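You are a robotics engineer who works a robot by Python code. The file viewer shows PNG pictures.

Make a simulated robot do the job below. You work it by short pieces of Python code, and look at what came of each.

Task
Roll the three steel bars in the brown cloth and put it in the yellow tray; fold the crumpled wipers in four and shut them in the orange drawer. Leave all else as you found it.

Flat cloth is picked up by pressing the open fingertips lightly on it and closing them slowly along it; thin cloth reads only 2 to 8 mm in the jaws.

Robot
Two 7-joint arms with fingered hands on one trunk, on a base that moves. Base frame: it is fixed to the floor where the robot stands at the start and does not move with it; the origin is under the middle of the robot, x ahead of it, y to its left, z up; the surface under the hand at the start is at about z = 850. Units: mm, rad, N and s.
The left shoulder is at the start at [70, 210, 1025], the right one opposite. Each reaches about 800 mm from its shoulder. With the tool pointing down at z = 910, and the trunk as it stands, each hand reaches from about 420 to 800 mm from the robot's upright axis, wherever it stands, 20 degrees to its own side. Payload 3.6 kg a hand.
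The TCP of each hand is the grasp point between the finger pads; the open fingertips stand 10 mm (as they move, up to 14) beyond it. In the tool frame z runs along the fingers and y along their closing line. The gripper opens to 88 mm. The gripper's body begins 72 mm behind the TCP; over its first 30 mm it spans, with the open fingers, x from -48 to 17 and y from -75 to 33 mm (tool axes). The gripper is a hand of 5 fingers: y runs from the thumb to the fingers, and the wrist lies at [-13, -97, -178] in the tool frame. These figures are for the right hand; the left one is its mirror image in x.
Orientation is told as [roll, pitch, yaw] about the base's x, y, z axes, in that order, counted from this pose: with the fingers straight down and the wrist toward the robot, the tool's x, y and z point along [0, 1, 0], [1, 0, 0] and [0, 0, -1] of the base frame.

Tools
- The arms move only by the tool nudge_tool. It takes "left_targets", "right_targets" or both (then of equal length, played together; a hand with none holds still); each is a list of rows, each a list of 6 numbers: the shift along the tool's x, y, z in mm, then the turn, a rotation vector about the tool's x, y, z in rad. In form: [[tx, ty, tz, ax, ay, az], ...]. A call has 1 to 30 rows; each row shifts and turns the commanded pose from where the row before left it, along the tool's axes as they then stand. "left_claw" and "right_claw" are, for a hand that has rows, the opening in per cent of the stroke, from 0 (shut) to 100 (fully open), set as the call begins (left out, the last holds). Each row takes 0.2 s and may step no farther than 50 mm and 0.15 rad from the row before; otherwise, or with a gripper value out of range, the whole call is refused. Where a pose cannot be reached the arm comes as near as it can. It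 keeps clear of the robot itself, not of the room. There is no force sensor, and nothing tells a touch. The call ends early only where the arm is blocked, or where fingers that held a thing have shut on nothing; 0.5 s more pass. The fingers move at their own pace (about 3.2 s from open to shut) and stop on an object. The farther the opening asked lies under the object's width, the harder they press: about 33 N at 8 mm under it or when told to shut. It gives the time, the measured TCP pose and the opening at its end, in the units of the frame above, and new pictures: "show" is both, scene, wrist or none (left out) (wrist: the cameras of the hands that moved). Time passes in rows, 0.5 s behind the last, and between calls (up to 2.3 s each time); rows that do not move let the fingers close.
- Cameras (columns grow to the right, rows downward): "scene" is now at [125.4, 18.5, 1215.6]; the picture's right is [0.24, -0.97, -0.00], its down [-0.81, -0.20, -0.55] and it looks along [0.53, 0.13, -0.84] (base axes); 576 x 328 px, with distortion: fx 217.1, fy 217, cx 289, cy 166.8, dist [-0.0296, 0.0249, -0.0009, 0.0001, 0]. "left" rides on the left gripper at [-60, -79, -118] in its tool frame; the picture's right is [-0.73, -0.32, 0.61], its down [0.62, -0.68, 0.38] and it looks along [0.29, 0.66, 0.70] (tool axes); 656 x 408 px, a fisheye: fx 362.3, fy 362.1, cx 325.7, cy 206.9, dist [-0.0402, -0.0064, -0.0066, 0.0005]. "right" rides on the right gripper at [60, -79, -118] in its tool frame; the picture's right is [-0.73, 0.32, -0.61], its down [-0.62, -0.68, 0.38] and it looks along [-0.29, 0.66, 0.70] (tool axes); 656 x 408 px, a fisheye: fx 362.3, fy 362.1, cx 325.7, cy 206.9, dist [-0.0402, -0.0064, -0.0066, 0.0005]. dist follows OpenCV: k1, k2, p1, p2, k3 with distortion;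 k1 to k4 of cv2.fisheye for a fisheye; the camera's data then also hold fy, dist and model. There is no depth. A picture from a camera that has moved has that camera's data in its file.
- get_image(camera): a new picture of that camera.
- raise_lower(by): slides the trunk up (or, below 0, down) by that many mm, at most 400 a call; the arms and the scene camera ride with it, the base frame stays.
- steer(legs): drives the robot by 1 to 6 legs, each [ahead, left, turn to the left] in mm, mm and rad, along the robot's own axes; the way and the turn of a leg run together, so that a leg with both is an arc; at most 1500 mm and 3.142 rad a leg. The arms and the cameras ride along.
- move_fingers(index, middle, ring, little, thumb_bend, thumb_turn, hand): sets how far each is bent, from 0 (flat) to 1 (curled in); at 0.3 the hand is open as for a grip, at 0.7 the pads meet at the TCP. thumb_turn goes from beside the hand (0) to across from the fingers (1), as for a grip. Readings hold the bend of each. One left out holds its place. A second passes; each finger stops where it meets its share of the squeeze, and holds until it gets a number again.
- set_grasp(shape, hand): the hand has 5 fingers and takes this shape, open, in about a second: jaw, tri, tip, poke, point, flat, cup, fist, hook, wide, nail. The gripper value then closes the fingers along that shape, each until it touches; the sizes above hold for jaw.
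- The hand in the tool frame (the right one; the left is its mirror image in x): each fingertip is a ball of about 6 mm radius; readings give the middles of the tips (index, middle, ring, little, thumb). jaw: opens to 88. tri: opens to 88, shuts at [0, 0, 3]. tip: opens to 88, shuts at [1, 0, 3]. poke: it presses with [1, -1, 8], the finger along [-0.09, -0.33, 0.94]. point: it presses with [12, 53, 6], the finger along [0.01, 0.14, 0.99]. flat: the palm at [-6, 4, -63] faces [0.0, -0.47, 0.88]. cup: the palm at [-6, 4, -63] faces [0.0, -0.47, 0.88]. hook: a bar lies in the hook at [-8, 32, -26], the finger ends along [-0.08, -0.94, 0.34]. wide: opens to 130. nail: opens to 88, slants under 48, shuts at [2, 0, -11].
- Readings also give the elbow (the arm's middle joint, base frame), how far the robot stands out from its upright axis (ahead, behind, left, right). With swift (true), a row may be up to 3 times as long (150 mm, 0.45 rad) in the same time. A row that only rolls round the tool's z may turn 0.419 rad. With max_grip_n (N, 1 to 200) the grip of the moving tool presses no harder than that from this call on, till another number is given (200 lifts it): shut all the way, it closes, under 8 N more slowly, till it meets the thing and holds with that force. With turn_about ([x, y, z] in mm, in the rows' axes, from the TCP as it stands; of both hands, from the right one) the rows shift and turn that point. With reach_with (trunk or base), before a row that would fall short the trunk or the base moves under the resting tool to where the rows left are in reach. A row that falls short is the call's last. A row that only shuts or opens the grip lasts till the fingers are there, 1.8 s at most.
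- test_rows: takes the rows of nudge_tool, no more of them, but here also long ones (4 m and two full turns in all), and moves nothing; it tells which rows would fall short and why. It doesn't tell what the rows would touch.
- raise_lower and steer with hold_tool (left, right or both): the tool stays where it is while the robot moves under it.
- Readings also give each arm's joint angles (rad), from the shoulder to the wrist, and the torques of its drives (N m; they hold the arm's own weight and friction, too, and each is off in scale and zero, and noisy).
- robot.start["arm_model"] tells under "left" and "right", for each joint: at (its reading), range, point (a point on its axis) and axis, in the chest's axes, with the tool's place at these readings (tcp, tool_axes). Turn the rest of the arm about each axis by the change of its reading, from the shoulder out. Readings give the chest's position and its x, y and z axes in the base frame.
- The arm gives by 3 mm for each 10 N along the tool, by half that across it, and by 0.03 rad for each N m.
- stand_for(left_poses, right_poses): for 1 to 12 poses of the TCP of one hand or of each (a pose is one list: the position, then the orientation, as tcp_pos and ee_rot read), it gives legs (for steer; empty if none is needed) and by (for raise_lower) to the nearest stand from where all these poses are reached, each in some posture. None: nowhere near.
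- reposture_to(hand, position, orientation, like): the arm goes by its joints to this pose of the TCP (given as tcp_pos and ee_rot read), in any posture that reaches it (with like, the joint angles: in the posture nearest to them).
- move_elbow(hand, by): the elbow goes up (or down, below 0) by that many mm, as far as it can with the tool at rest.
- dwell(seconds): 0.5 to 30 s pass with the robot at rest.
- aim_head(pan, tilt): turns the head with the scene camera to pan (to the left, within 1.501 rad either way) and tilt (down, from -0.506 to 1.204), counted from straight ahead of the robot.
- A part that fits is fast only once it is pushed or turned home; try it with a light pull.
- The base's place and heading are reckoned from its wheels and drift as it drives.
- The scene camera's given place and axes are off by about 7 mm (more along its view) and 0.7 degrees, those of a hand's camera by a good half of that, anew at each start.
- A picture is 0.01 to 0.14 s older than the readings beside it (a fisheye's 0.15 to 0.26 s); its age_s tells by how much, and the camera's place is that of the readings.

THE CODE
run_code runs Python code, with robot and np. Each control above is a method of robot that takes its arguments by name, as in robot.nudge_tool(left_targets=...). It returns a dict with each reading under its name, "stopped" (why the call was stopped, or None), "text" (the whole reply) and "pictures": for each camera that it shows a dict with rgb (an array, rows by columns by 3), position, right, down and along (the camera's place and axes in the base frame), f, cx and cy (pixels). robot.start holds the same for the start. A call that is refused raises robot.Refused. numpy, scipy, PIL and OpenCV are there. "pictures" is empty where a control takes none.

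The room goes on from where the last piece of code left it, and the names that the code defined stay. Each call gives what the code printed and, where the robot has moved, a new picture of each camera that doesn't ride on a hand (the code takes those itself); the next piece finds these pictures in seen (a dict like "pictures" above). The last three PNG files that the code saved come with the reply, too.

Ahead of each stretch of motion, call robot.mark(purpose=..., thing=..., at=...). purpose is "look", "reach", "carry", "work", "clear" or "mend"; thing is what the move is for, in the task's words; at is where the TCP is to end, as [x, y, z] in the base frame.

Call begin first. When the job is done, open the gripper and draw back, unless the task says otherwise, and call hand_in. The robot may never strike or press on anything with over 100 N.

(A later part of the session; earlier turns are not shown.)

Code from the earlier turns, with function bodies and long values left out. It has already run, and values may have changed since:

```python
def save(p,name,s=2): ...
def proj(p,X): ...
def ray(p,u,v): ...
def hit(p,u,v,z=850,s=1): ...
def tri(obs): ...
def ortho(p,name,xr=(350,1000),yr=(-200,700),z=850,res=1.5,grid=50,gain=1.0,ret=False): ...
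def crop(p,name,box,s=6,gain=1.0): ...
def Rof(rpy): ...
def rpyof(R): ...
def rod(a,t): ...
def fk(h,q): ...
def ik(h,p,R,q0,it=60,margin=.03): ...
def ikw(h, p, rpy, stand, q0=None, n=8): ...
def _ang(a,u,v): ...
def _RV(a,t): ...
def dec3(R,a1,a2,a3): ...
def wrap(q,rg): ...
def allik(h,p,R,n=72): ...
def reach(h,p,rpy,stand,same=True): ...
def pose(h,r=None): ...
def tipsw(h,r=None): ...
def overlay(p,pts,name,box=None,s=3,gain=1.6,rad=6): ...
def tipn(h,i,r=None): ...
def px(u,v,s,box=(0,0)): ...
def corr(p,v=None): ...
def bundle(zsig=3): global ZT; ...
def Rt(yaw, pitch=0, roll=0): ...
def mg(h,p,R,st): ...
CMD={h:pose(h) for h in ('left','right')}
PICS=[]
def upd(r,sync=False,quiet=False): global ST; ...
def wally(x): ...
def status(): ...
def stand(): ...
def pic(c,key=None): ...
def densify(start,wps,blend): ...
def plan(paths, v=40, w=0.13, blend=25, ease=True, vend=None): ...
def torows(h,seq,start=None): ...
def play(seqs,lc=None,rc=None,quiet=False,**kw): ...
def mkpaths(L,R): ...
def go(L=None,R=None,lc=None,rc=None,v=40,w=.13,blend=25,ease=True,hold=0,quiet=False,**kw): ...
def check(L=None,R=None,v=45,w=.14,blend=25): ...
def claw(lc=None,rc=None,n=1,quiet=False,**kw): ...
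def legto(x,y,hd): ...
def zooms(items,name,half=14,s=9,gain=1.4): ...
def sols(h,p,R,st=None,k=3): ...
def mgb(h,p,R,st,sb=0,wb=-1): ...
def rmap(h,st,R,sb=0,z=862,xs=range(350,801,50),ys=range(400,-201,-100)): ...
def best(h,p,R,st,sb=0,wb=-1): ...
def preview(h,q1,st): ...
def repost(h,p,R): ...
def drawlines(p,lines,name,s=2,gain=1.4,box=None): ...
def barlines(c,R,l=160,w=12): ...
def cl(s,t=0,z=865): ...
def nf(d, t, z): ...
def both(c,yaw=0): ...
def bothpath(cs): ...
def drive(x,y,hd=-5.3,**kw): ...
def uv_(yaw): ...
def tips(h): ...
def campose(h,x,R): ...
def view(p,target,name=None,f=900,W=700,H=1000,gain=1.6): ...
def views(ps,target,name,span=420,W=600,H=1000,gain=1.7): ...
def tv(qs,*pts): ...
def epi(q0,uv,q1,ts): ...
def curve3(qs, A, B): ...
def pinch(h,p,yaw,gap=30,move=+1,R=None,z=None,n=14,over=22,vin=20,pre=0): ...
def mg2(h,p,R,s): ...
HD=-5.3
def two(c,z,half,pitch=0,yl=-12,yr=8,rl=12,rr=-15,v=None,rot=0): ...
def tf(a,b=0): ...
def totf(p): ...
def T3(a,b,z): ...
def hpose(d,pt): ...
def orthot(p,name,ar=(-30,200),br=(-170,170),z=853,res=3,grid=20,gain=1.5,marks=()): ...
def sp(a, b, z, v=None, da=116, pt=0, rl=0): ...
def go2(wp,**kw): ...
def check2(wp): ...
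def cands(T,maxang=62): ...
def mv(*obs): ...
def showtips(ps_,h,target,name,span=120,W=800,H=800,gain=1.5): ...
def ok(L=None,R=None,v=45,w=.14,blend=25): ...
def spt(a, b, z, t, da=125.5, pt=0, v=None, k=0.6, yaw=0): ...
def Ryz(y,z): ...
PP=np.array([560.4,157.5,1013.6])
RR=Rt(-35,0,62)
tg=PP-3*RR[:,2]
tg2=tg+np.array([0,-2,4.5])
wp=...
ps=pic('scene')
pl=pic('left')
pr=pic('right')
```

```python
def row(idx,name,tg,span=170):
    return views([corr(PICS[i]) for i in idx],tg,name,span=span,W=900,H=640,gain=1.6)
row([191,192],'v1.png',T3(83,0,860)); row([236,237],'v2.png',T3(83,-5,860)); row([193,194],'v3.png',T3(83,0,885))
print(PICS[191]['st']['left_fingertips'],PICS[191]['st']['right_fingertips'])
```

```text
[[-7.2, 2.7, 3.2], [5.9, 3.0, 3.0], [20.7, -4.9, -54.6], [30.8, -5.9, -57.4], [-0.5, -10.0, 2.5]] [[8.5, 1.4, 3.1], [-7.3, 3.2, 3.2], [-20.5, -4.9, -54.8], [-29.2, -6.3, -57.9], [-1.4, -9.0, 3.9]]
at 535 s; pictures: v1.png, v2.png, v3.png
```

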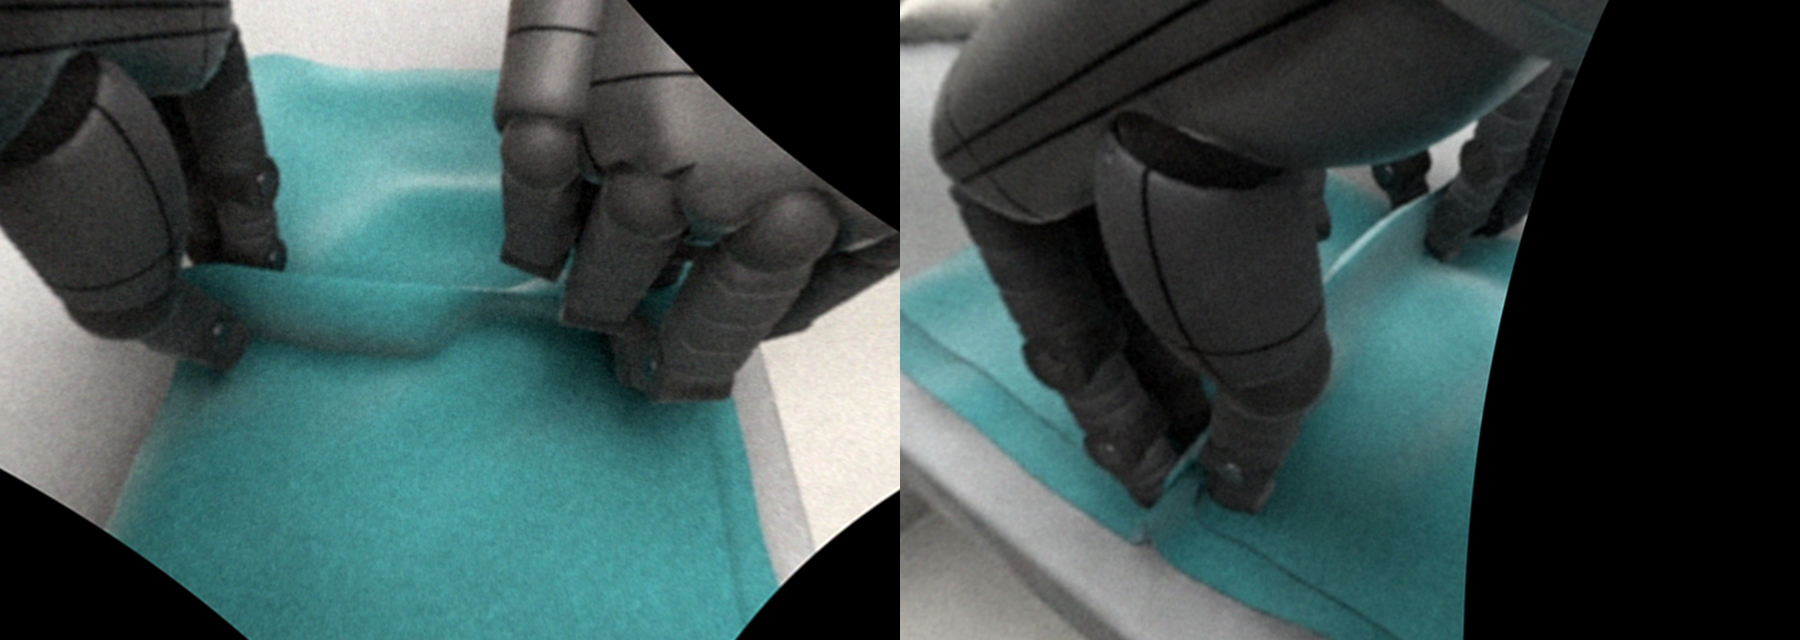

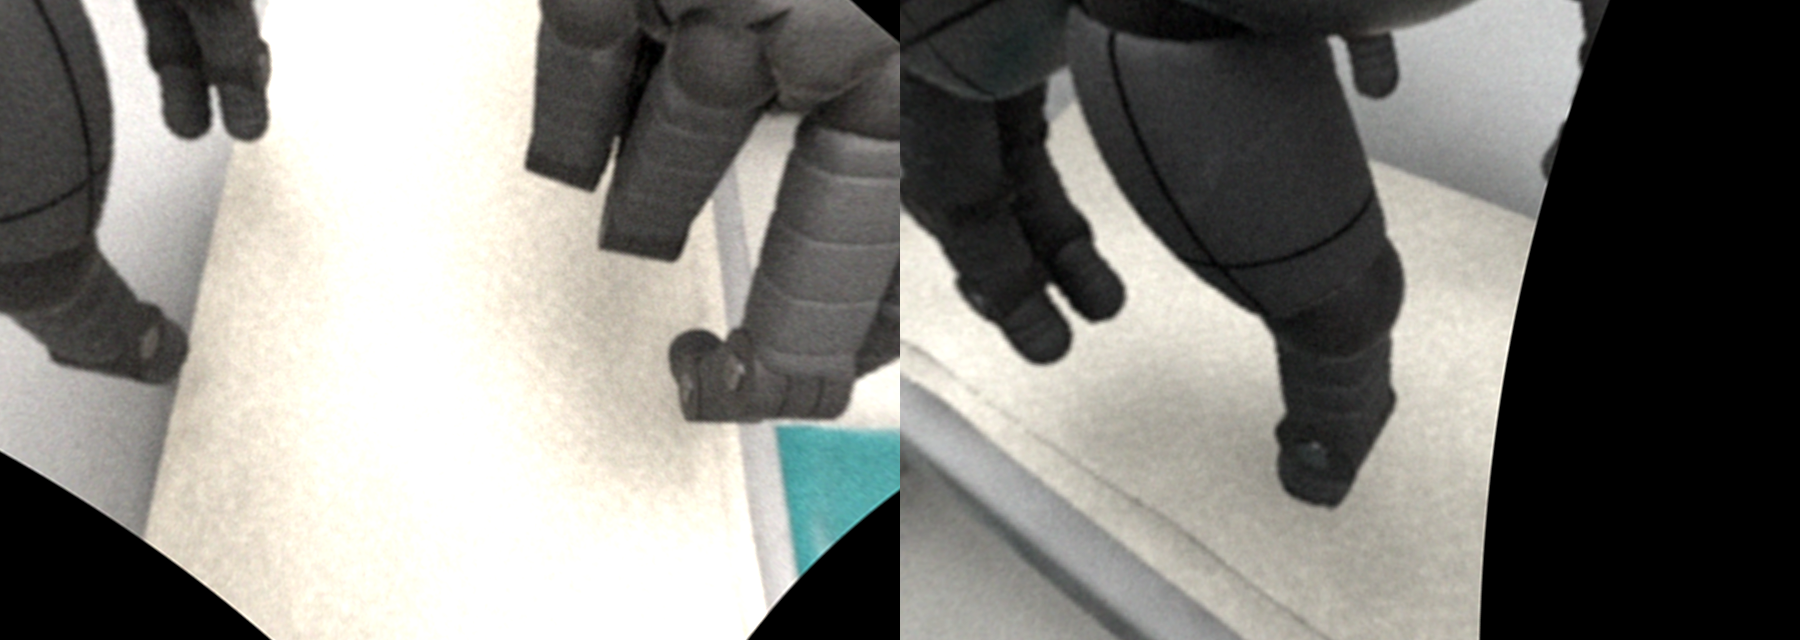

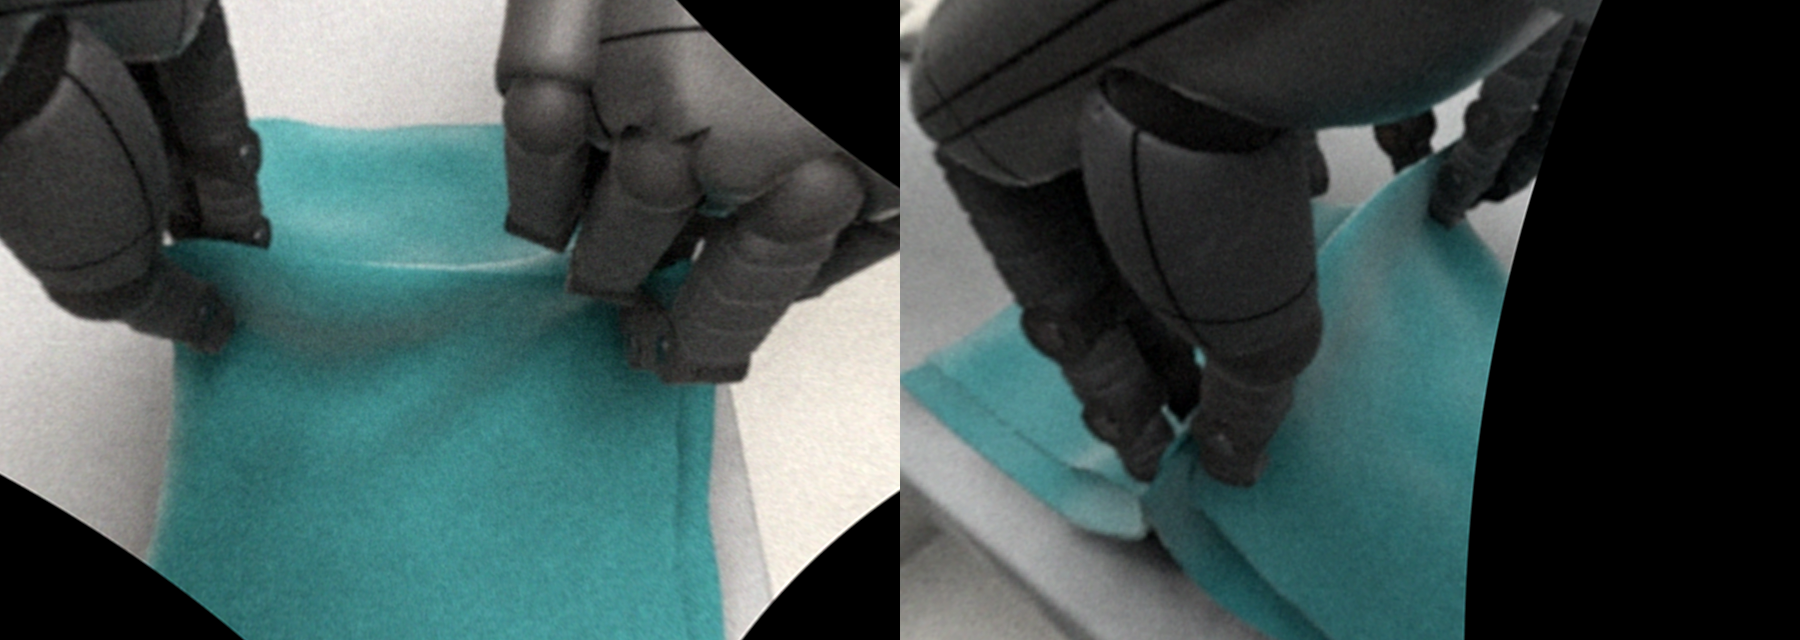

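```python
wp=[two(tf(-30,2),1150,122,-14,rl=8),two(tf(-40,2),1085,123,-14,rl=10),two(tf(80,2),1060,124,-6),two(tf(218,2),985,124,0)]
ok(L=[w[0] for w in wp],R=[w[1] for w in wp])
robot.mark(purpose='work',thing='white wiper',at=list(map(float,wp[-1][1][0])))
go2(wp[:2],v=30,max_grip_n=6)
ps=pic('scene'); pl=pic('left'); pr=pic('right')
qs=views([ps,pr,pl],T3(-30,0,930),'v.png',span=420,W=640,H=800,gain=1.4)
print(tips('left'),tips('right'))
```

```text
L [ 426.5  229.  1084.8] rpy [  9.9  14.1 -17.3] err [-0.2  0.8 -0.2] 0.1 gap 0.0 elb [321.0, 487.0, 1406.0] q [ 2.29  0.68 -2.23  2.34  1.4  -1.13  1.33]
R [ 404.6  -16.2 1085.5] rpy [-15.1  14.2   3. ] err [0.6 0.6 0.5] 0.4 gap 0.0 elb [277.0, -229.0, 1424.0] q [ 2.28  0.49 -2.2   2.28  1.46 -1.18  1.45]
base [16.0, 129.3, -0.09] chest z 1252.6 out [460.0, 270.0, 460.0, 400.0] t 537.5
[[-8.9, 1.5, 3.8], [8.0, 1.9, 4.9], [-1.1, -4.1, 3.7]] [[7.3, 0.8, 3.2], [-6.4, 0.6, 3.9], [-0.4, -8.8, 3.5]]
at 538 s; pictures: scene, v.png
```

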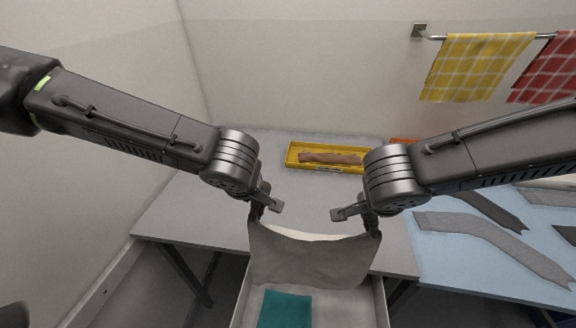

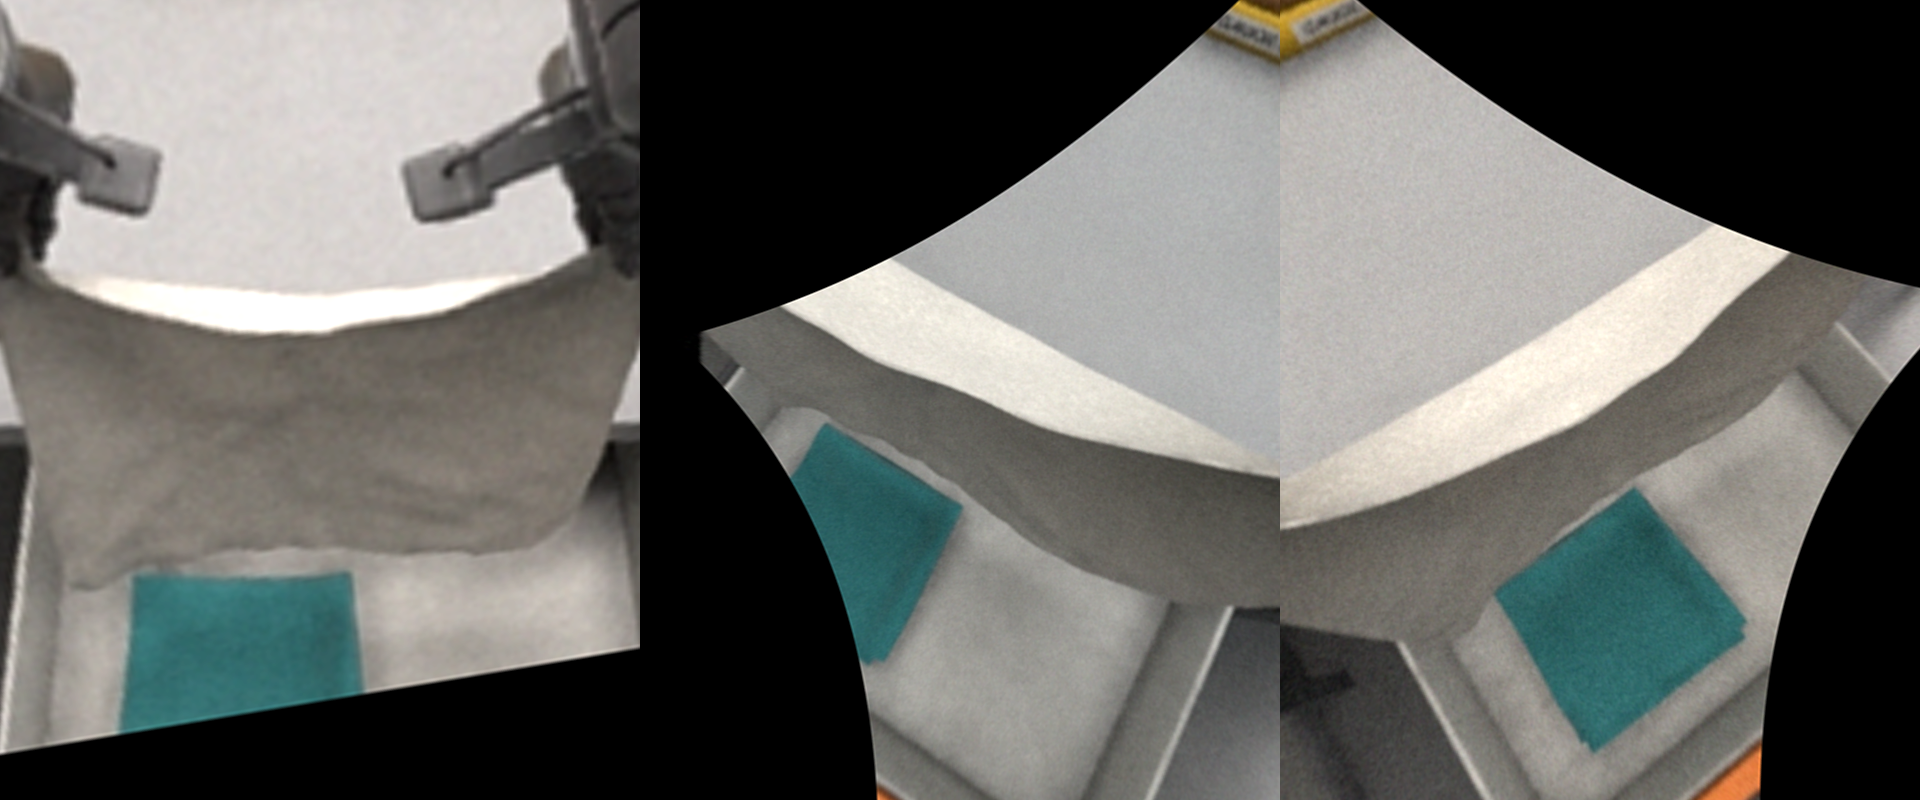

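```python
save(pr,'r.png',2)
print([proj(q,T3(-40,-143,808)[None]).round(0) for q in qs],proj(pr,T3(-40,-143,808)[None])*2)
Vv=views([ps,pr,pl],T3(-35,-125,830),'v.png',span=160,W=640,H=700,gain=1.6)
```

```text
[array([[552., 503.]]), array([[488., 569.]]), array([[479., 359.]])] [[323.85544486 507.53784242]]
at 538 s; pictures: r.png, v.png
```

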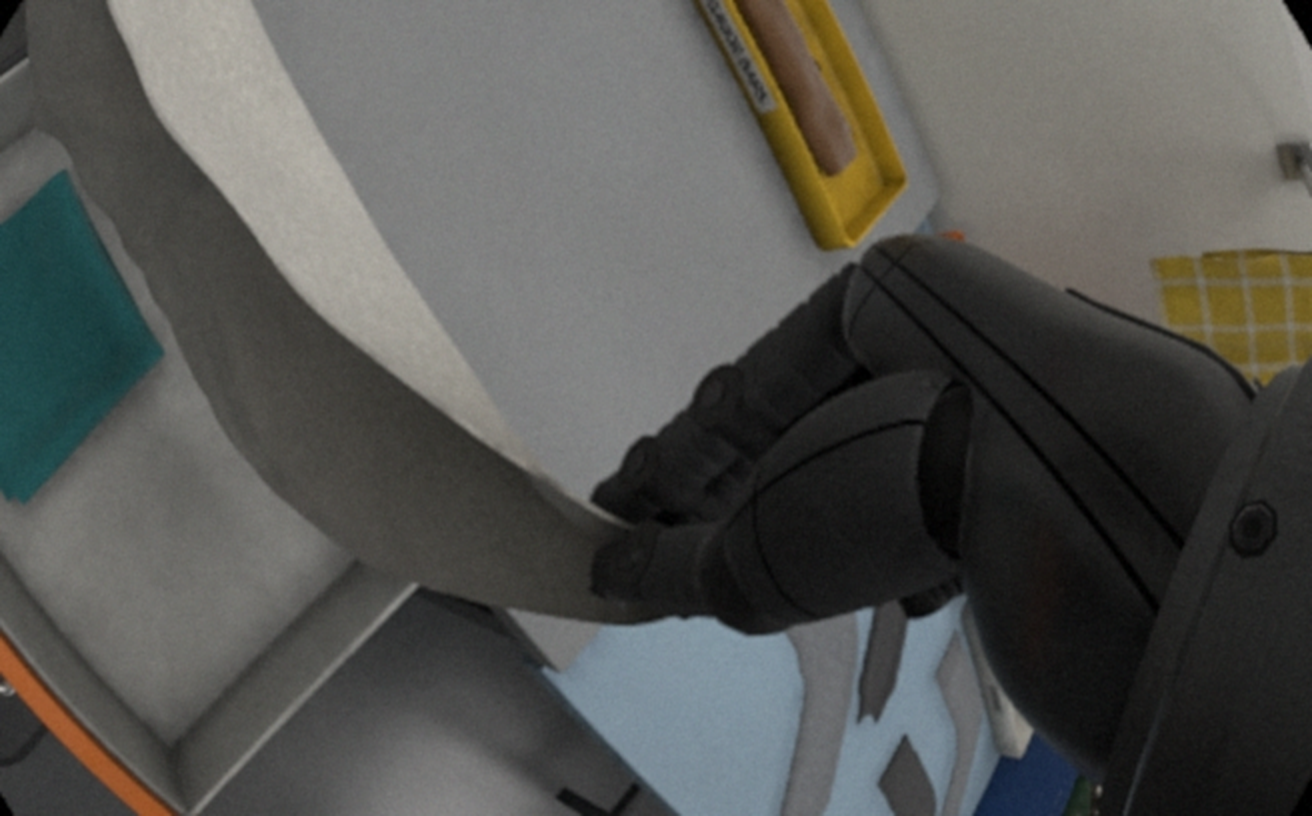

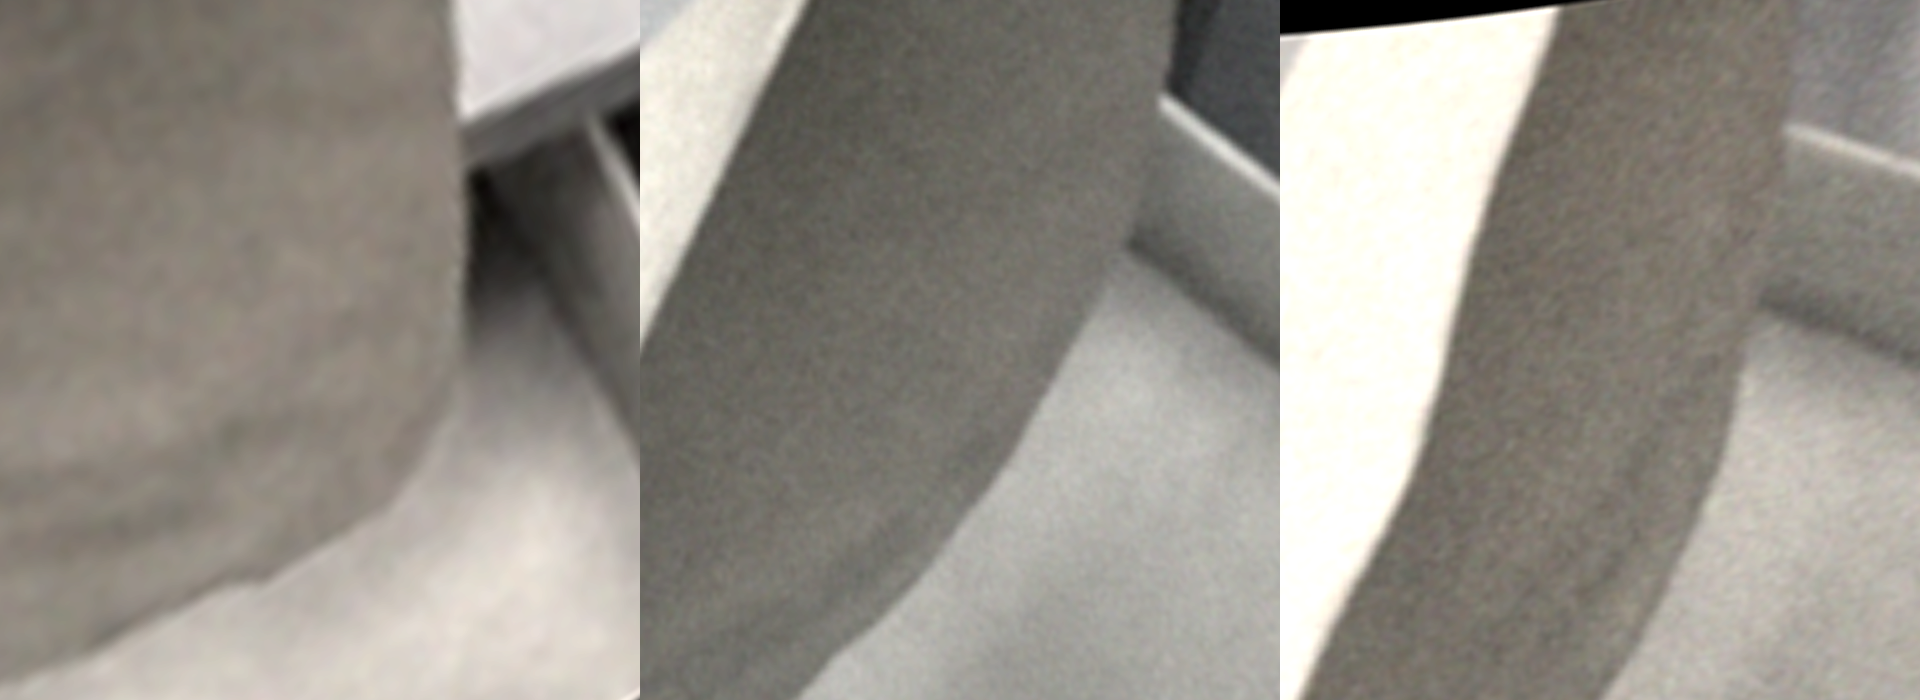

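```python
robot.mark(purpose='work',thing='white wiper',at=list(map(float,wp[-1][1][0])))
w2=[two(tf(10,2),1072,124,-11),two(tf(90,2),1048,124,-6),two(tf(218,2),985,124,0)]
ok(L=[w[0] for w in w2],R=[w[1] for w in w2])
go2(w2,v=26,max_grip_n=6)
ps=pic('scene'); pl=pic('left'); pr=pic('right')
orthot(ps,'o.png',ar=(-30,220),br=(-190,190),z=853,res=3,gain=1.1)
qs=views([ps,pr,pl],T3(110,0,880),'v.png',span=420,W=640,H=800,gain=1.2)
print(tips('left'),tips('right'))
```

```text
L [683.4 205.2 985.5] rpy [ 11.9  -0.1 -17.2] err [-0.3 -0.1  0.5] 0.2 gap 0.0 elb [400.0, 407.0, 1288.0] q [ 1.74  0.41 -2.16  1.38  1.1  -0.8   1.02]
R [661.2 -40.9 984.7] rpy [-15.2   0.4   2.7] err [ 0.4  0.7 -0.3] 0.4 gap 0.0 elb [357.0, -180.0, 1288.0] q [ 1.74  0.3  -2.18  1.32  1.1  -0.9   1.11]
base [16.0, 129.3, -0.09] chest z 1253.1 out [700.0, 270.0, 390.0, 350.0] t 541.7
[[-8.9, 1.5, 3.8], [8.0, 1.9, 4.9], [-1.1, -4.1, 3.7]] [[7.3, 0.8, 3.2], [-6.4, 0.6, 3.9], [-0.4, -8.8, 3.5]]
at 542 s; pictures: scene, o.png, v.png
```

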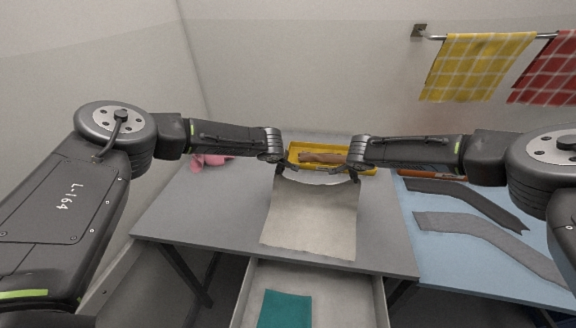

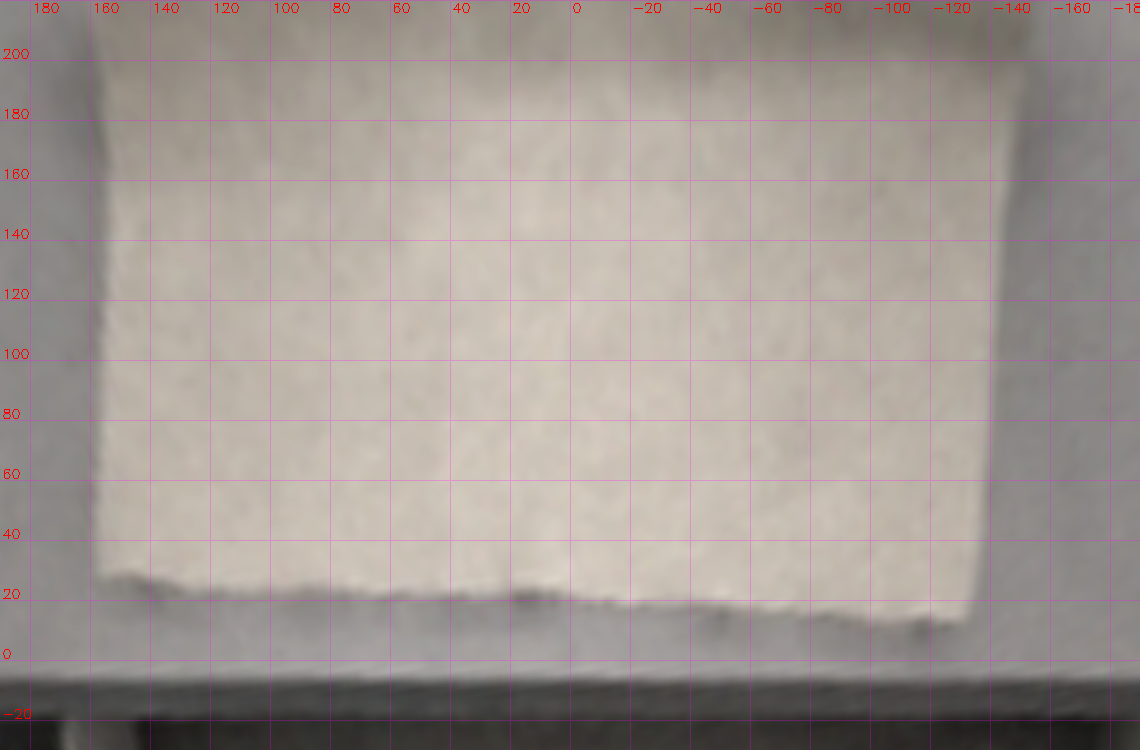

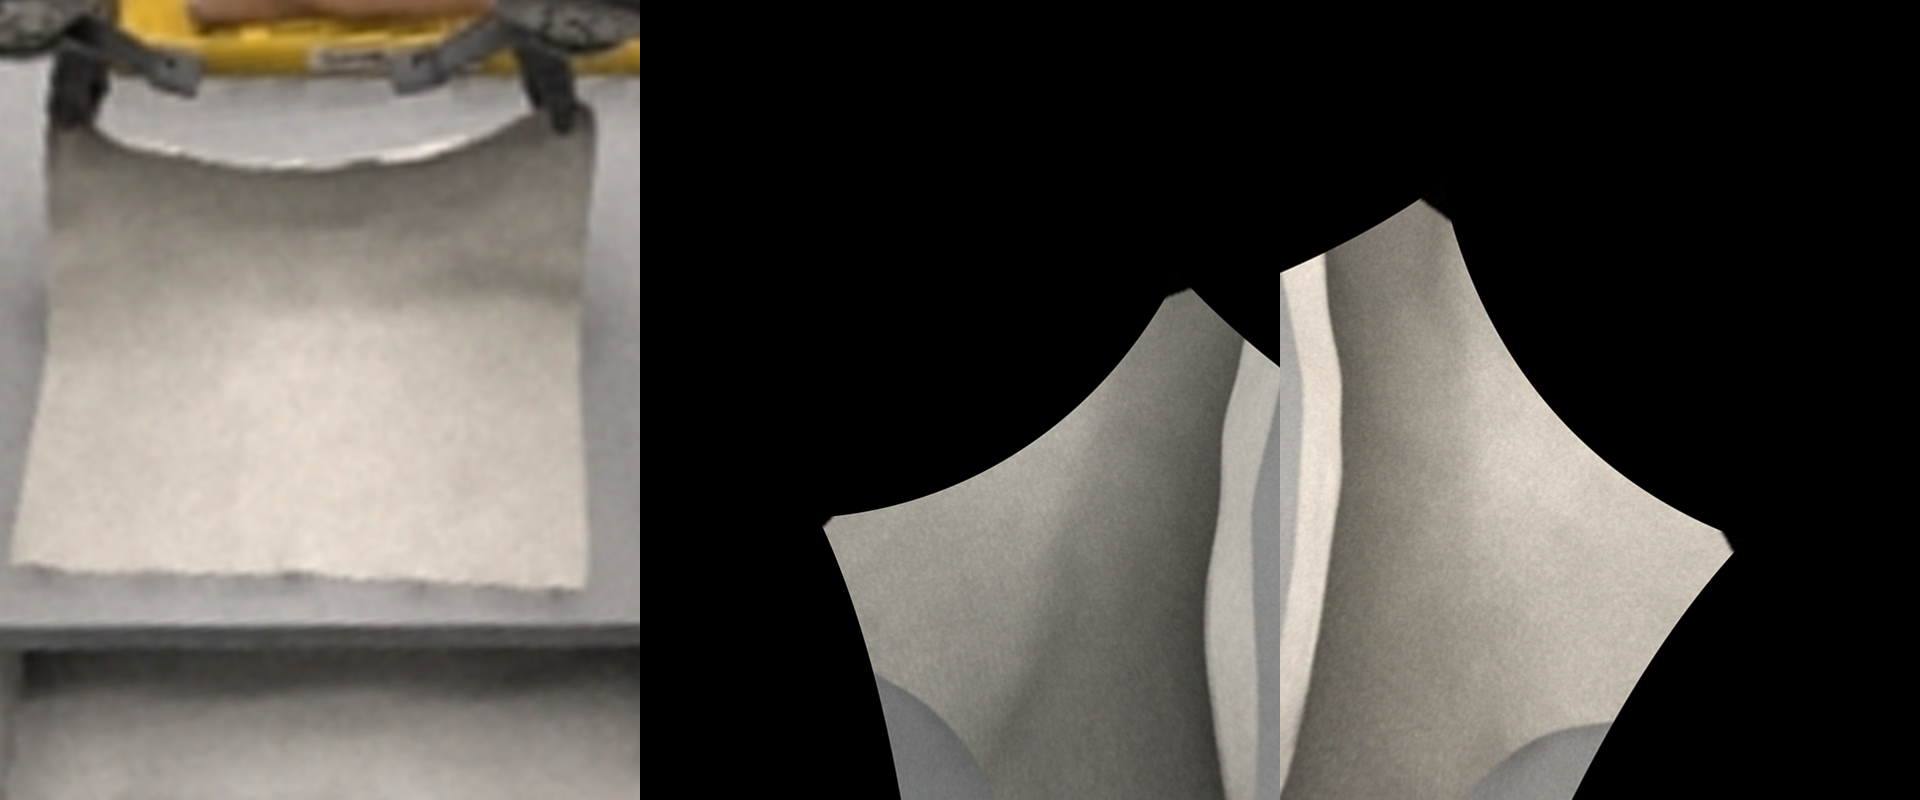

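```python
for i in (174,230): 
    st=PICS[i]['st']; print(np.degrees(st['left_ee_rot']).round(1),np.degrees(st['right_ee_rot']).round(1),st['left_elbow'],st['right_elbow'])
wp=[two(tf(150,7),962,125,10,rot=-1.5),two(tf(85,10),922,126,22,rot=-2.7),two(tf(43.5,11.5),880,127,28,rot=-2.7)]
ok(L=[w[0] for w in wp],R=[w[1] for w in wp])
robot.mark(purpose='work',thing='white wiper',at=list(map(float,wp[-1][1][0])))
go2(wp,v=24,max_grip_n=6)
ps=pic('scene'); pl=pic('left'); pr=pic('right')
orthot(ps,'o.png',ar=(-30,220),br=(-190,190),z=853,res=3,gain=1.1)
save(pl,'l.png',1.5); save(pr,'r.png',1.5)
print(tips('left'),tips('right'))
```

```text
[ 12.2 -27.9 -17.6] [-15.  -28.    2.8] [332.0, 506.0, 1143.0] [205.0, -271.0, 1051.0]
[  5.1 -27.9 -16.5] [-15.  -27.8   3.7] [337.0, 503.0, 1148.0] [227.0, -282.0, 1079.0]
right hand would fall short: row 4, 5 (row 4: joint 3, 6 at its end (1 is at the shoulder); short by 5.0 mm and 0.017 rad; another posture of the arm reaches the last pose; with reach_with the robot looks for a place from which the rows are in reach)
left fingertips at the last pose, as now bent (base frame): [[519.0, 224.0, 876.0], [524.0, 241.0, 878.0], [492.0, 253.0, 929.0], [491.0, 262.0, 934.0], [516.0, 235.0, 874.0]]
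right fingertips at the last pose, as now bent (base frame): [[485.0, -11.0, 876.0], [484.0, -25.0, 878.0], [451.0, -25.0, 930.0], [447.0, -33.0, 935.0], [476.0, -19.0, 872.
Traceback (most recent call last):
  File "code217", line 4, in <module>
    ok(L=[w[0] for w in wp],R=[w[1] for w in wp])
    ~~^^^^^^^^^^^^^^^^^^^^^^^^^^^^^^^^^^^^^^^^^^^
  File "code164", line 8, in ok
    if not t.startswith('every row'): print(t[:600]); raise RuntimeError('not in reach')
                                                      ^^^^^^^^^^^^^^^^^^^^^^^^^^^^^^^^^^
RuntimeError: not in reach
at 542 s; pictures: scene
```

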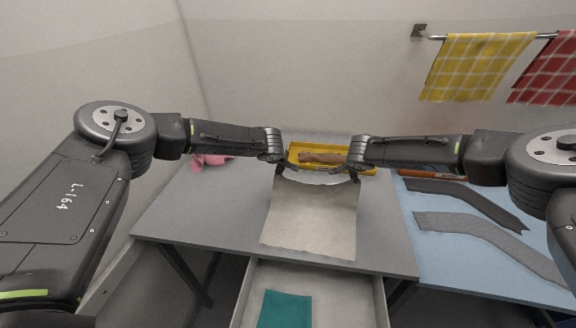

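```python
for yr,rr,p3 in [(11,-15,28),(14,-15,28),(11,-15,24),(11,-8,26),(16,-10,24)]:
    wp=[two(tf(150,7),962,125,8,rot=-1.5,yr=yr,rr=rr),two(tf(85,10),922,126,18,rot=-2.7,yr=yr,rr=rr),two(tf(43.5,11.5),880,127,p3,rot=-2.7,yr=yr,rr=rr)]
    try: ok(L=[w[0] for w in wp],R=[w[1] for w in wp]); print('OK',yr,rr,p3)
    except RuntimeError: print('--')
print(robot.start['arm_model']['right'])
```

```text
OK 11 -15 28
OK 14 -15 28
right hand would fall short: row 5 (row 5: joint 3, 6 at its end (1 is at the shoulder); short by 23.0 mm and 0.052 rad; another posture of the arm reaches the last pose; with reach_with the robot looks for a place from which the rows are in reach)
left fingertips at the last pose, as now bent (base frame): [[519.0, 224.0, 875.0], [523.0, 241.0, 878.0], [495.0, 251.0, 931.0], [495.0, 261.0, 936.0], [516.0, 235.0, 875.0]]
right fingertips at the last pose, as now bent (base frame): [[484.0, -11.0, 876.0], [484.0, -25.0, 878.0], [455.0, -27.0, 932.0], [452.0, -34.0, 937.0], [475.0, -20.0, 873.0]
--
OK 11 -8 26
OK 16 -10 24
{'at': [2.21116, 0.82013, -1.99386, 1.92335, -1.73154, 1.17181, -2.00503], 'range': [[-1.15192, 2.96706], [-0.40143, 2.56563], [-2.56563, 2.56563], [0.03491, 2.51327], [-2.86234, 2.86234], [-1.41372, 1.41372], [-3.00197, 3.00197]], 'point': [[67.6, -142.8, 0.3], [67.6, -210.7, 0.2], [117.8, -278.0, 37.8], [257.8, -416.9, 127.6], [331.2, -352.7, 132.6], [438.7, -187.1, 117.9], [472.0, -187.1, 74.1]], 'axis': [[0.0, -1.0, -0.0004], [0.5994, 0.0003, -0.8005], [0.546, -0.7314, 0.4086], [-0.3063, 0.2797, 0.9099], [0.5433, 0.8363, -0.0742], [-0.7226, 0.4208, -0.5484], [0.6049, 0.001, -0.7963]], 'slides': [False, False, False, False, False, False, False], 'tcp': [536.3, -174.3, -59.5], 'tool_axes': [[-0.0005, 1.0, 0.0009], [1.0, 0.0005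, 0.0039], [0.0039, 0.0009, -1.0]]}
at 542 s; pictures: scene
```

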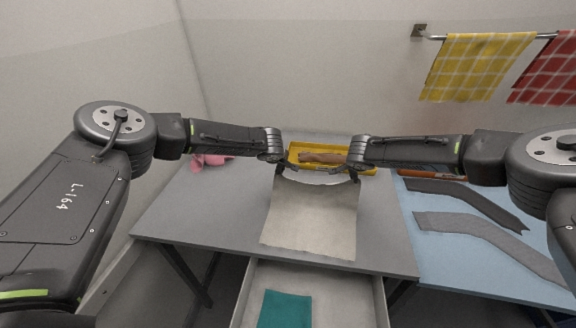

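```python
yr,rr=14,-12
wp=[two(tf(150,7),962,125,10,rot=-1.5,yr=yr,rr=rr),two(tf(85,10),922,126,22,rot=-2.7,yr=yr,rr=rr),two(tf(43.5,11.5),880,127,28,rot=-2.7,yr=yr,rr=rr)]
ok(L=[w[0] for w in wp],R=[w[1] for w in wp])
robot.mark(purpose='work',thing='white wiper',at=list(map(float,wp[-1][1][0])))
go2(wp,v=24,max_grip_n=6)
ps=pic('scene'); pl=pic('left'); pr=pic('right')
orthot(ps,'o.png',ar=(-30,220),br=(-190,190),z=853,res=3,gain=1.1)
save(pl,'l.png',1.5); save(pr,'r.png',1.5)
print(tips('left'),tips('right'))
```

```text
L [517.2 233.4 880. ] rpy [ 12.  -28.1 -20.3] err [0.1 0.2 0. ] 0.3 gap 0.0 elb [330.0, 514.0, 1150.0] q [ 1.17  0.8  -2.07  2.04 -0.38 -1.25  1.8 ]
R [481.5 -17.6 879.8] rpy [-11.7 -27.8   5.8] err [-0.2  0.7 -0.2] 0.4 gap 0.0 elb [262.0, -275.0, 1109.0] q [ 1.01  0.67 -1.89  2.03 -0.34 -1.42  1.68]
base [16.0, 129.3, -0.09] chest z 1252.8 out [510.0, 270.0, 480.0, 450.0] t 544.3
[[-8.9, 1.5, 3.8], [8.2, 1.9, 4.8], [-0.2, -5.9, 4.5]] [[7.4, 0.9, 3.7], [-5.8, -0.4, 3.2], [-0.4, -8.8, 3.5]]
at 544 s; pictures: scene, o.png, l.png, r.png
```

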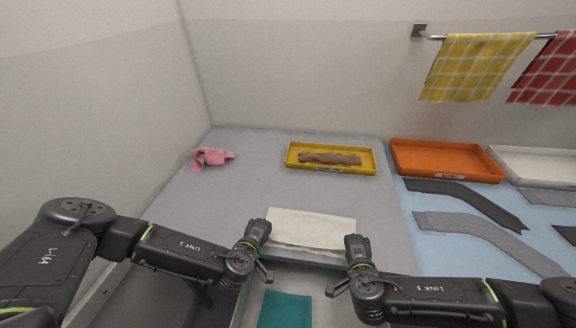

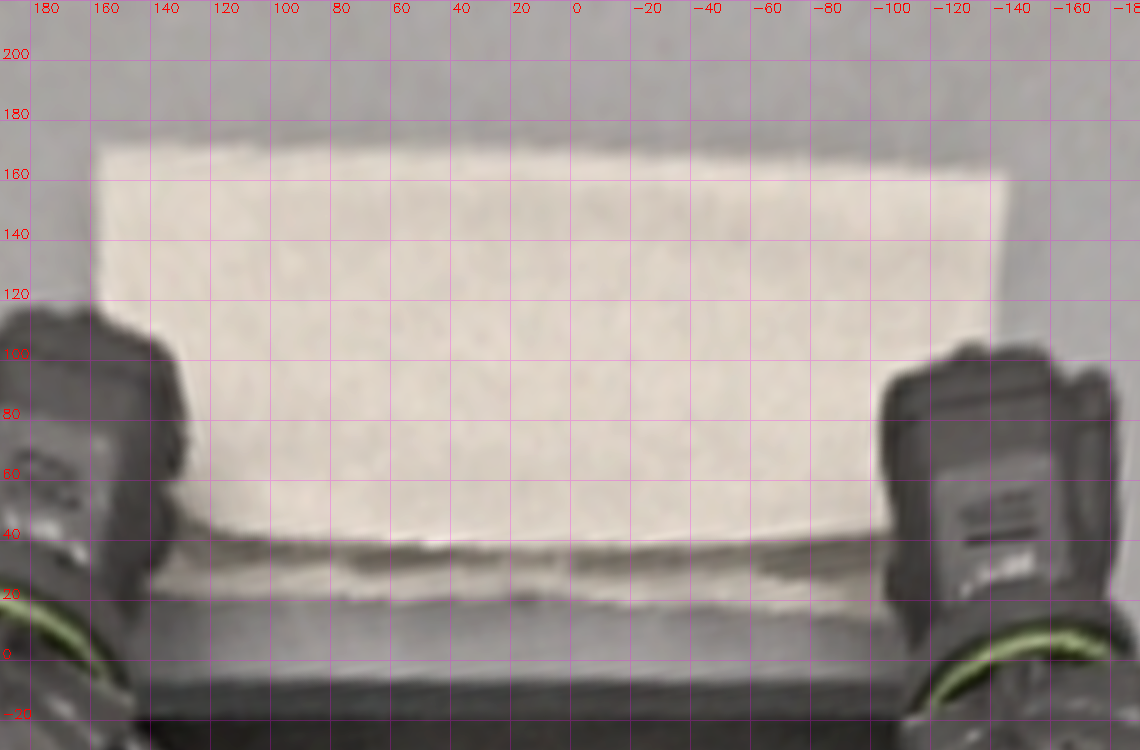

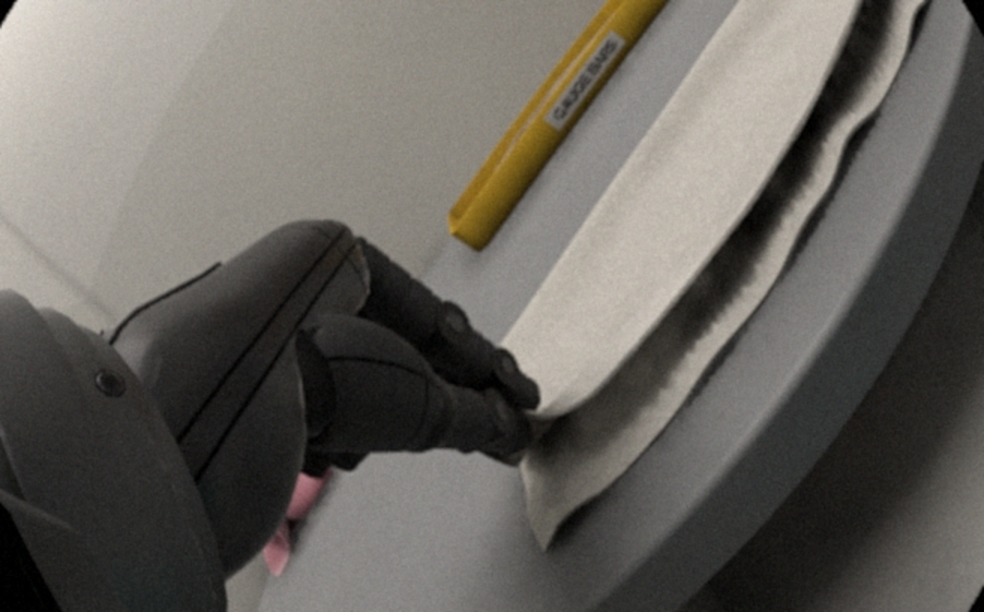

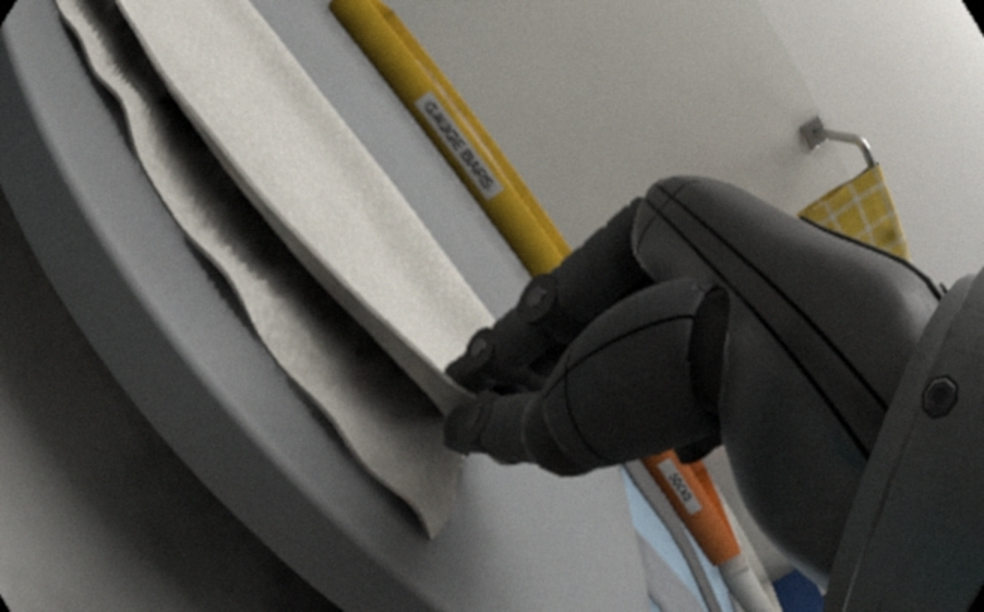

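```python
w0=[two(tf(42,11.5),874,127.5,28,rot=-2.7,yr=yr,rr=rr)]
w1=[two(tf(39,11.5),877,128,28,rot=-2.7,yr=yr,rr=rr),two(tf(26,11.5),898,130,26,rot=-2.7,yr=yr,rr=-8)]
ROT=-2.5
RN=Rt(HD+90+ROT); RF=Rt(HD-90+ROT)
L2=[(T3(60,135,915),Rt(HD-30,14,5)),(T3(125,75,910),Rt(HD-65,6,0)),(T3(140,7,900),RF)]
R2=[(T3(28,-108,910),Rt(HD+22,16)),(T3(32,-55,905),Rt(HD+55,7)),(T3(39,11,900),RN)]
ok(L=[w[0] for w in w0+w1]+L2,R=[w[1] for w in w0+w1]+R2)
robot.mark(purpose='work',thing='white wiper',at=list(map(float,w0[0][1][0])))
go2(w0,v=10,max_grip_n=6,quiet=True)
robot.mark(purpose='clear',thing='white wiper',at=list(map(float,w1[-1][1][0])))
s=plan(mkpaths([w[0] for w in w1],[w[1] for w in w1]),8,.13,3,True)
s={h:[CMD[h]]*3+s[h] for h in s}
play(s,30,30,True,max_grip_n=6)
ps=pic('scene'); pl=pic('left'); pr=pic('right')
save(pl,'l.png',1.5); save(pr,'r.png',1.5); status()
```

```text
L [500.3 237.8 897.4] rpy [ 11.9 -26.1 -20.2] err [ 0.3  0.  -0.6] 0.3 gap 30.8 elb [317.0, 530.0, 1152.0] q [ 1.15  0.86 -2.    2.14 -0.33 -1.26  1.7 ]
R [463.7 -18.9 897.6] rpy [ -8.  -25.8   6.1] err [-0.2  0.8 -0.4] 0.2 gap 29.4 elb [230.0, -297.0, 1099.0] q [ 0.89  0.78 -1.72  2.15 -0.33 -1.34  1.57]
base [16.0, 129.3, -0.09] chest z 1252.8 out [510.0, 270.0, 500.0, 470.0] t 548.1
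at 548 s; pictures: scene, l.png, r.png
```

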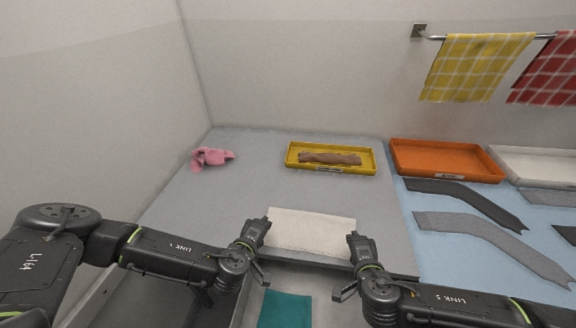

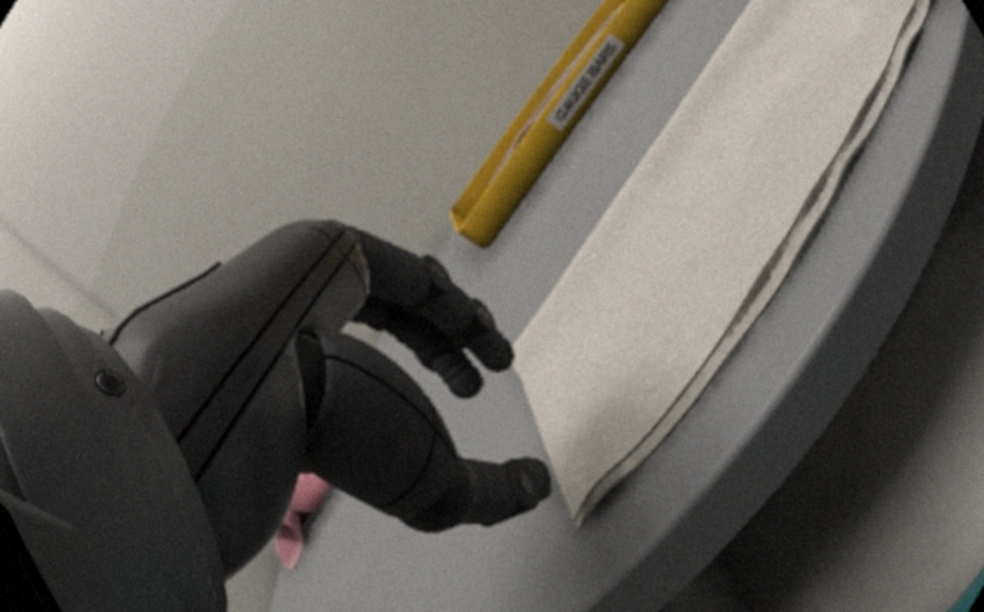

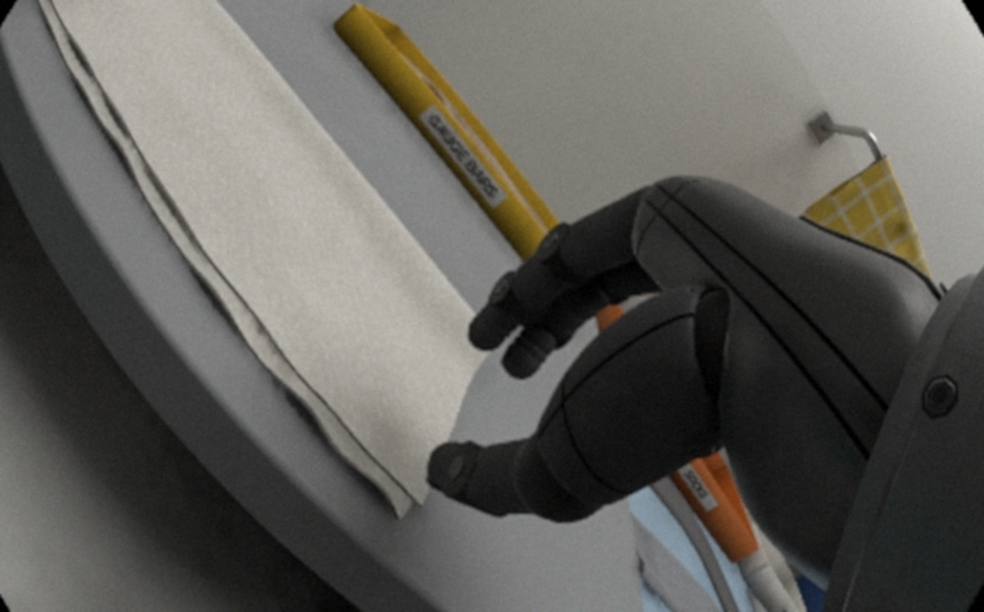

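```python
orthot(ps,'o1.png',ar=(-20,200),br=(-170,190),z=855,res=3,gain=1.1)
orthot(pl,'o2.png',ar=(-20,200),br=(-170,190),z=855,res=3,gain=1.3)
orthot(pr,'o3.png',ar=(-20,200),br=(-170,190),z=855,res=3,gain=1.3)
```

```text
at 548 s; pictures: o1.png, o2.png, o3.png
```

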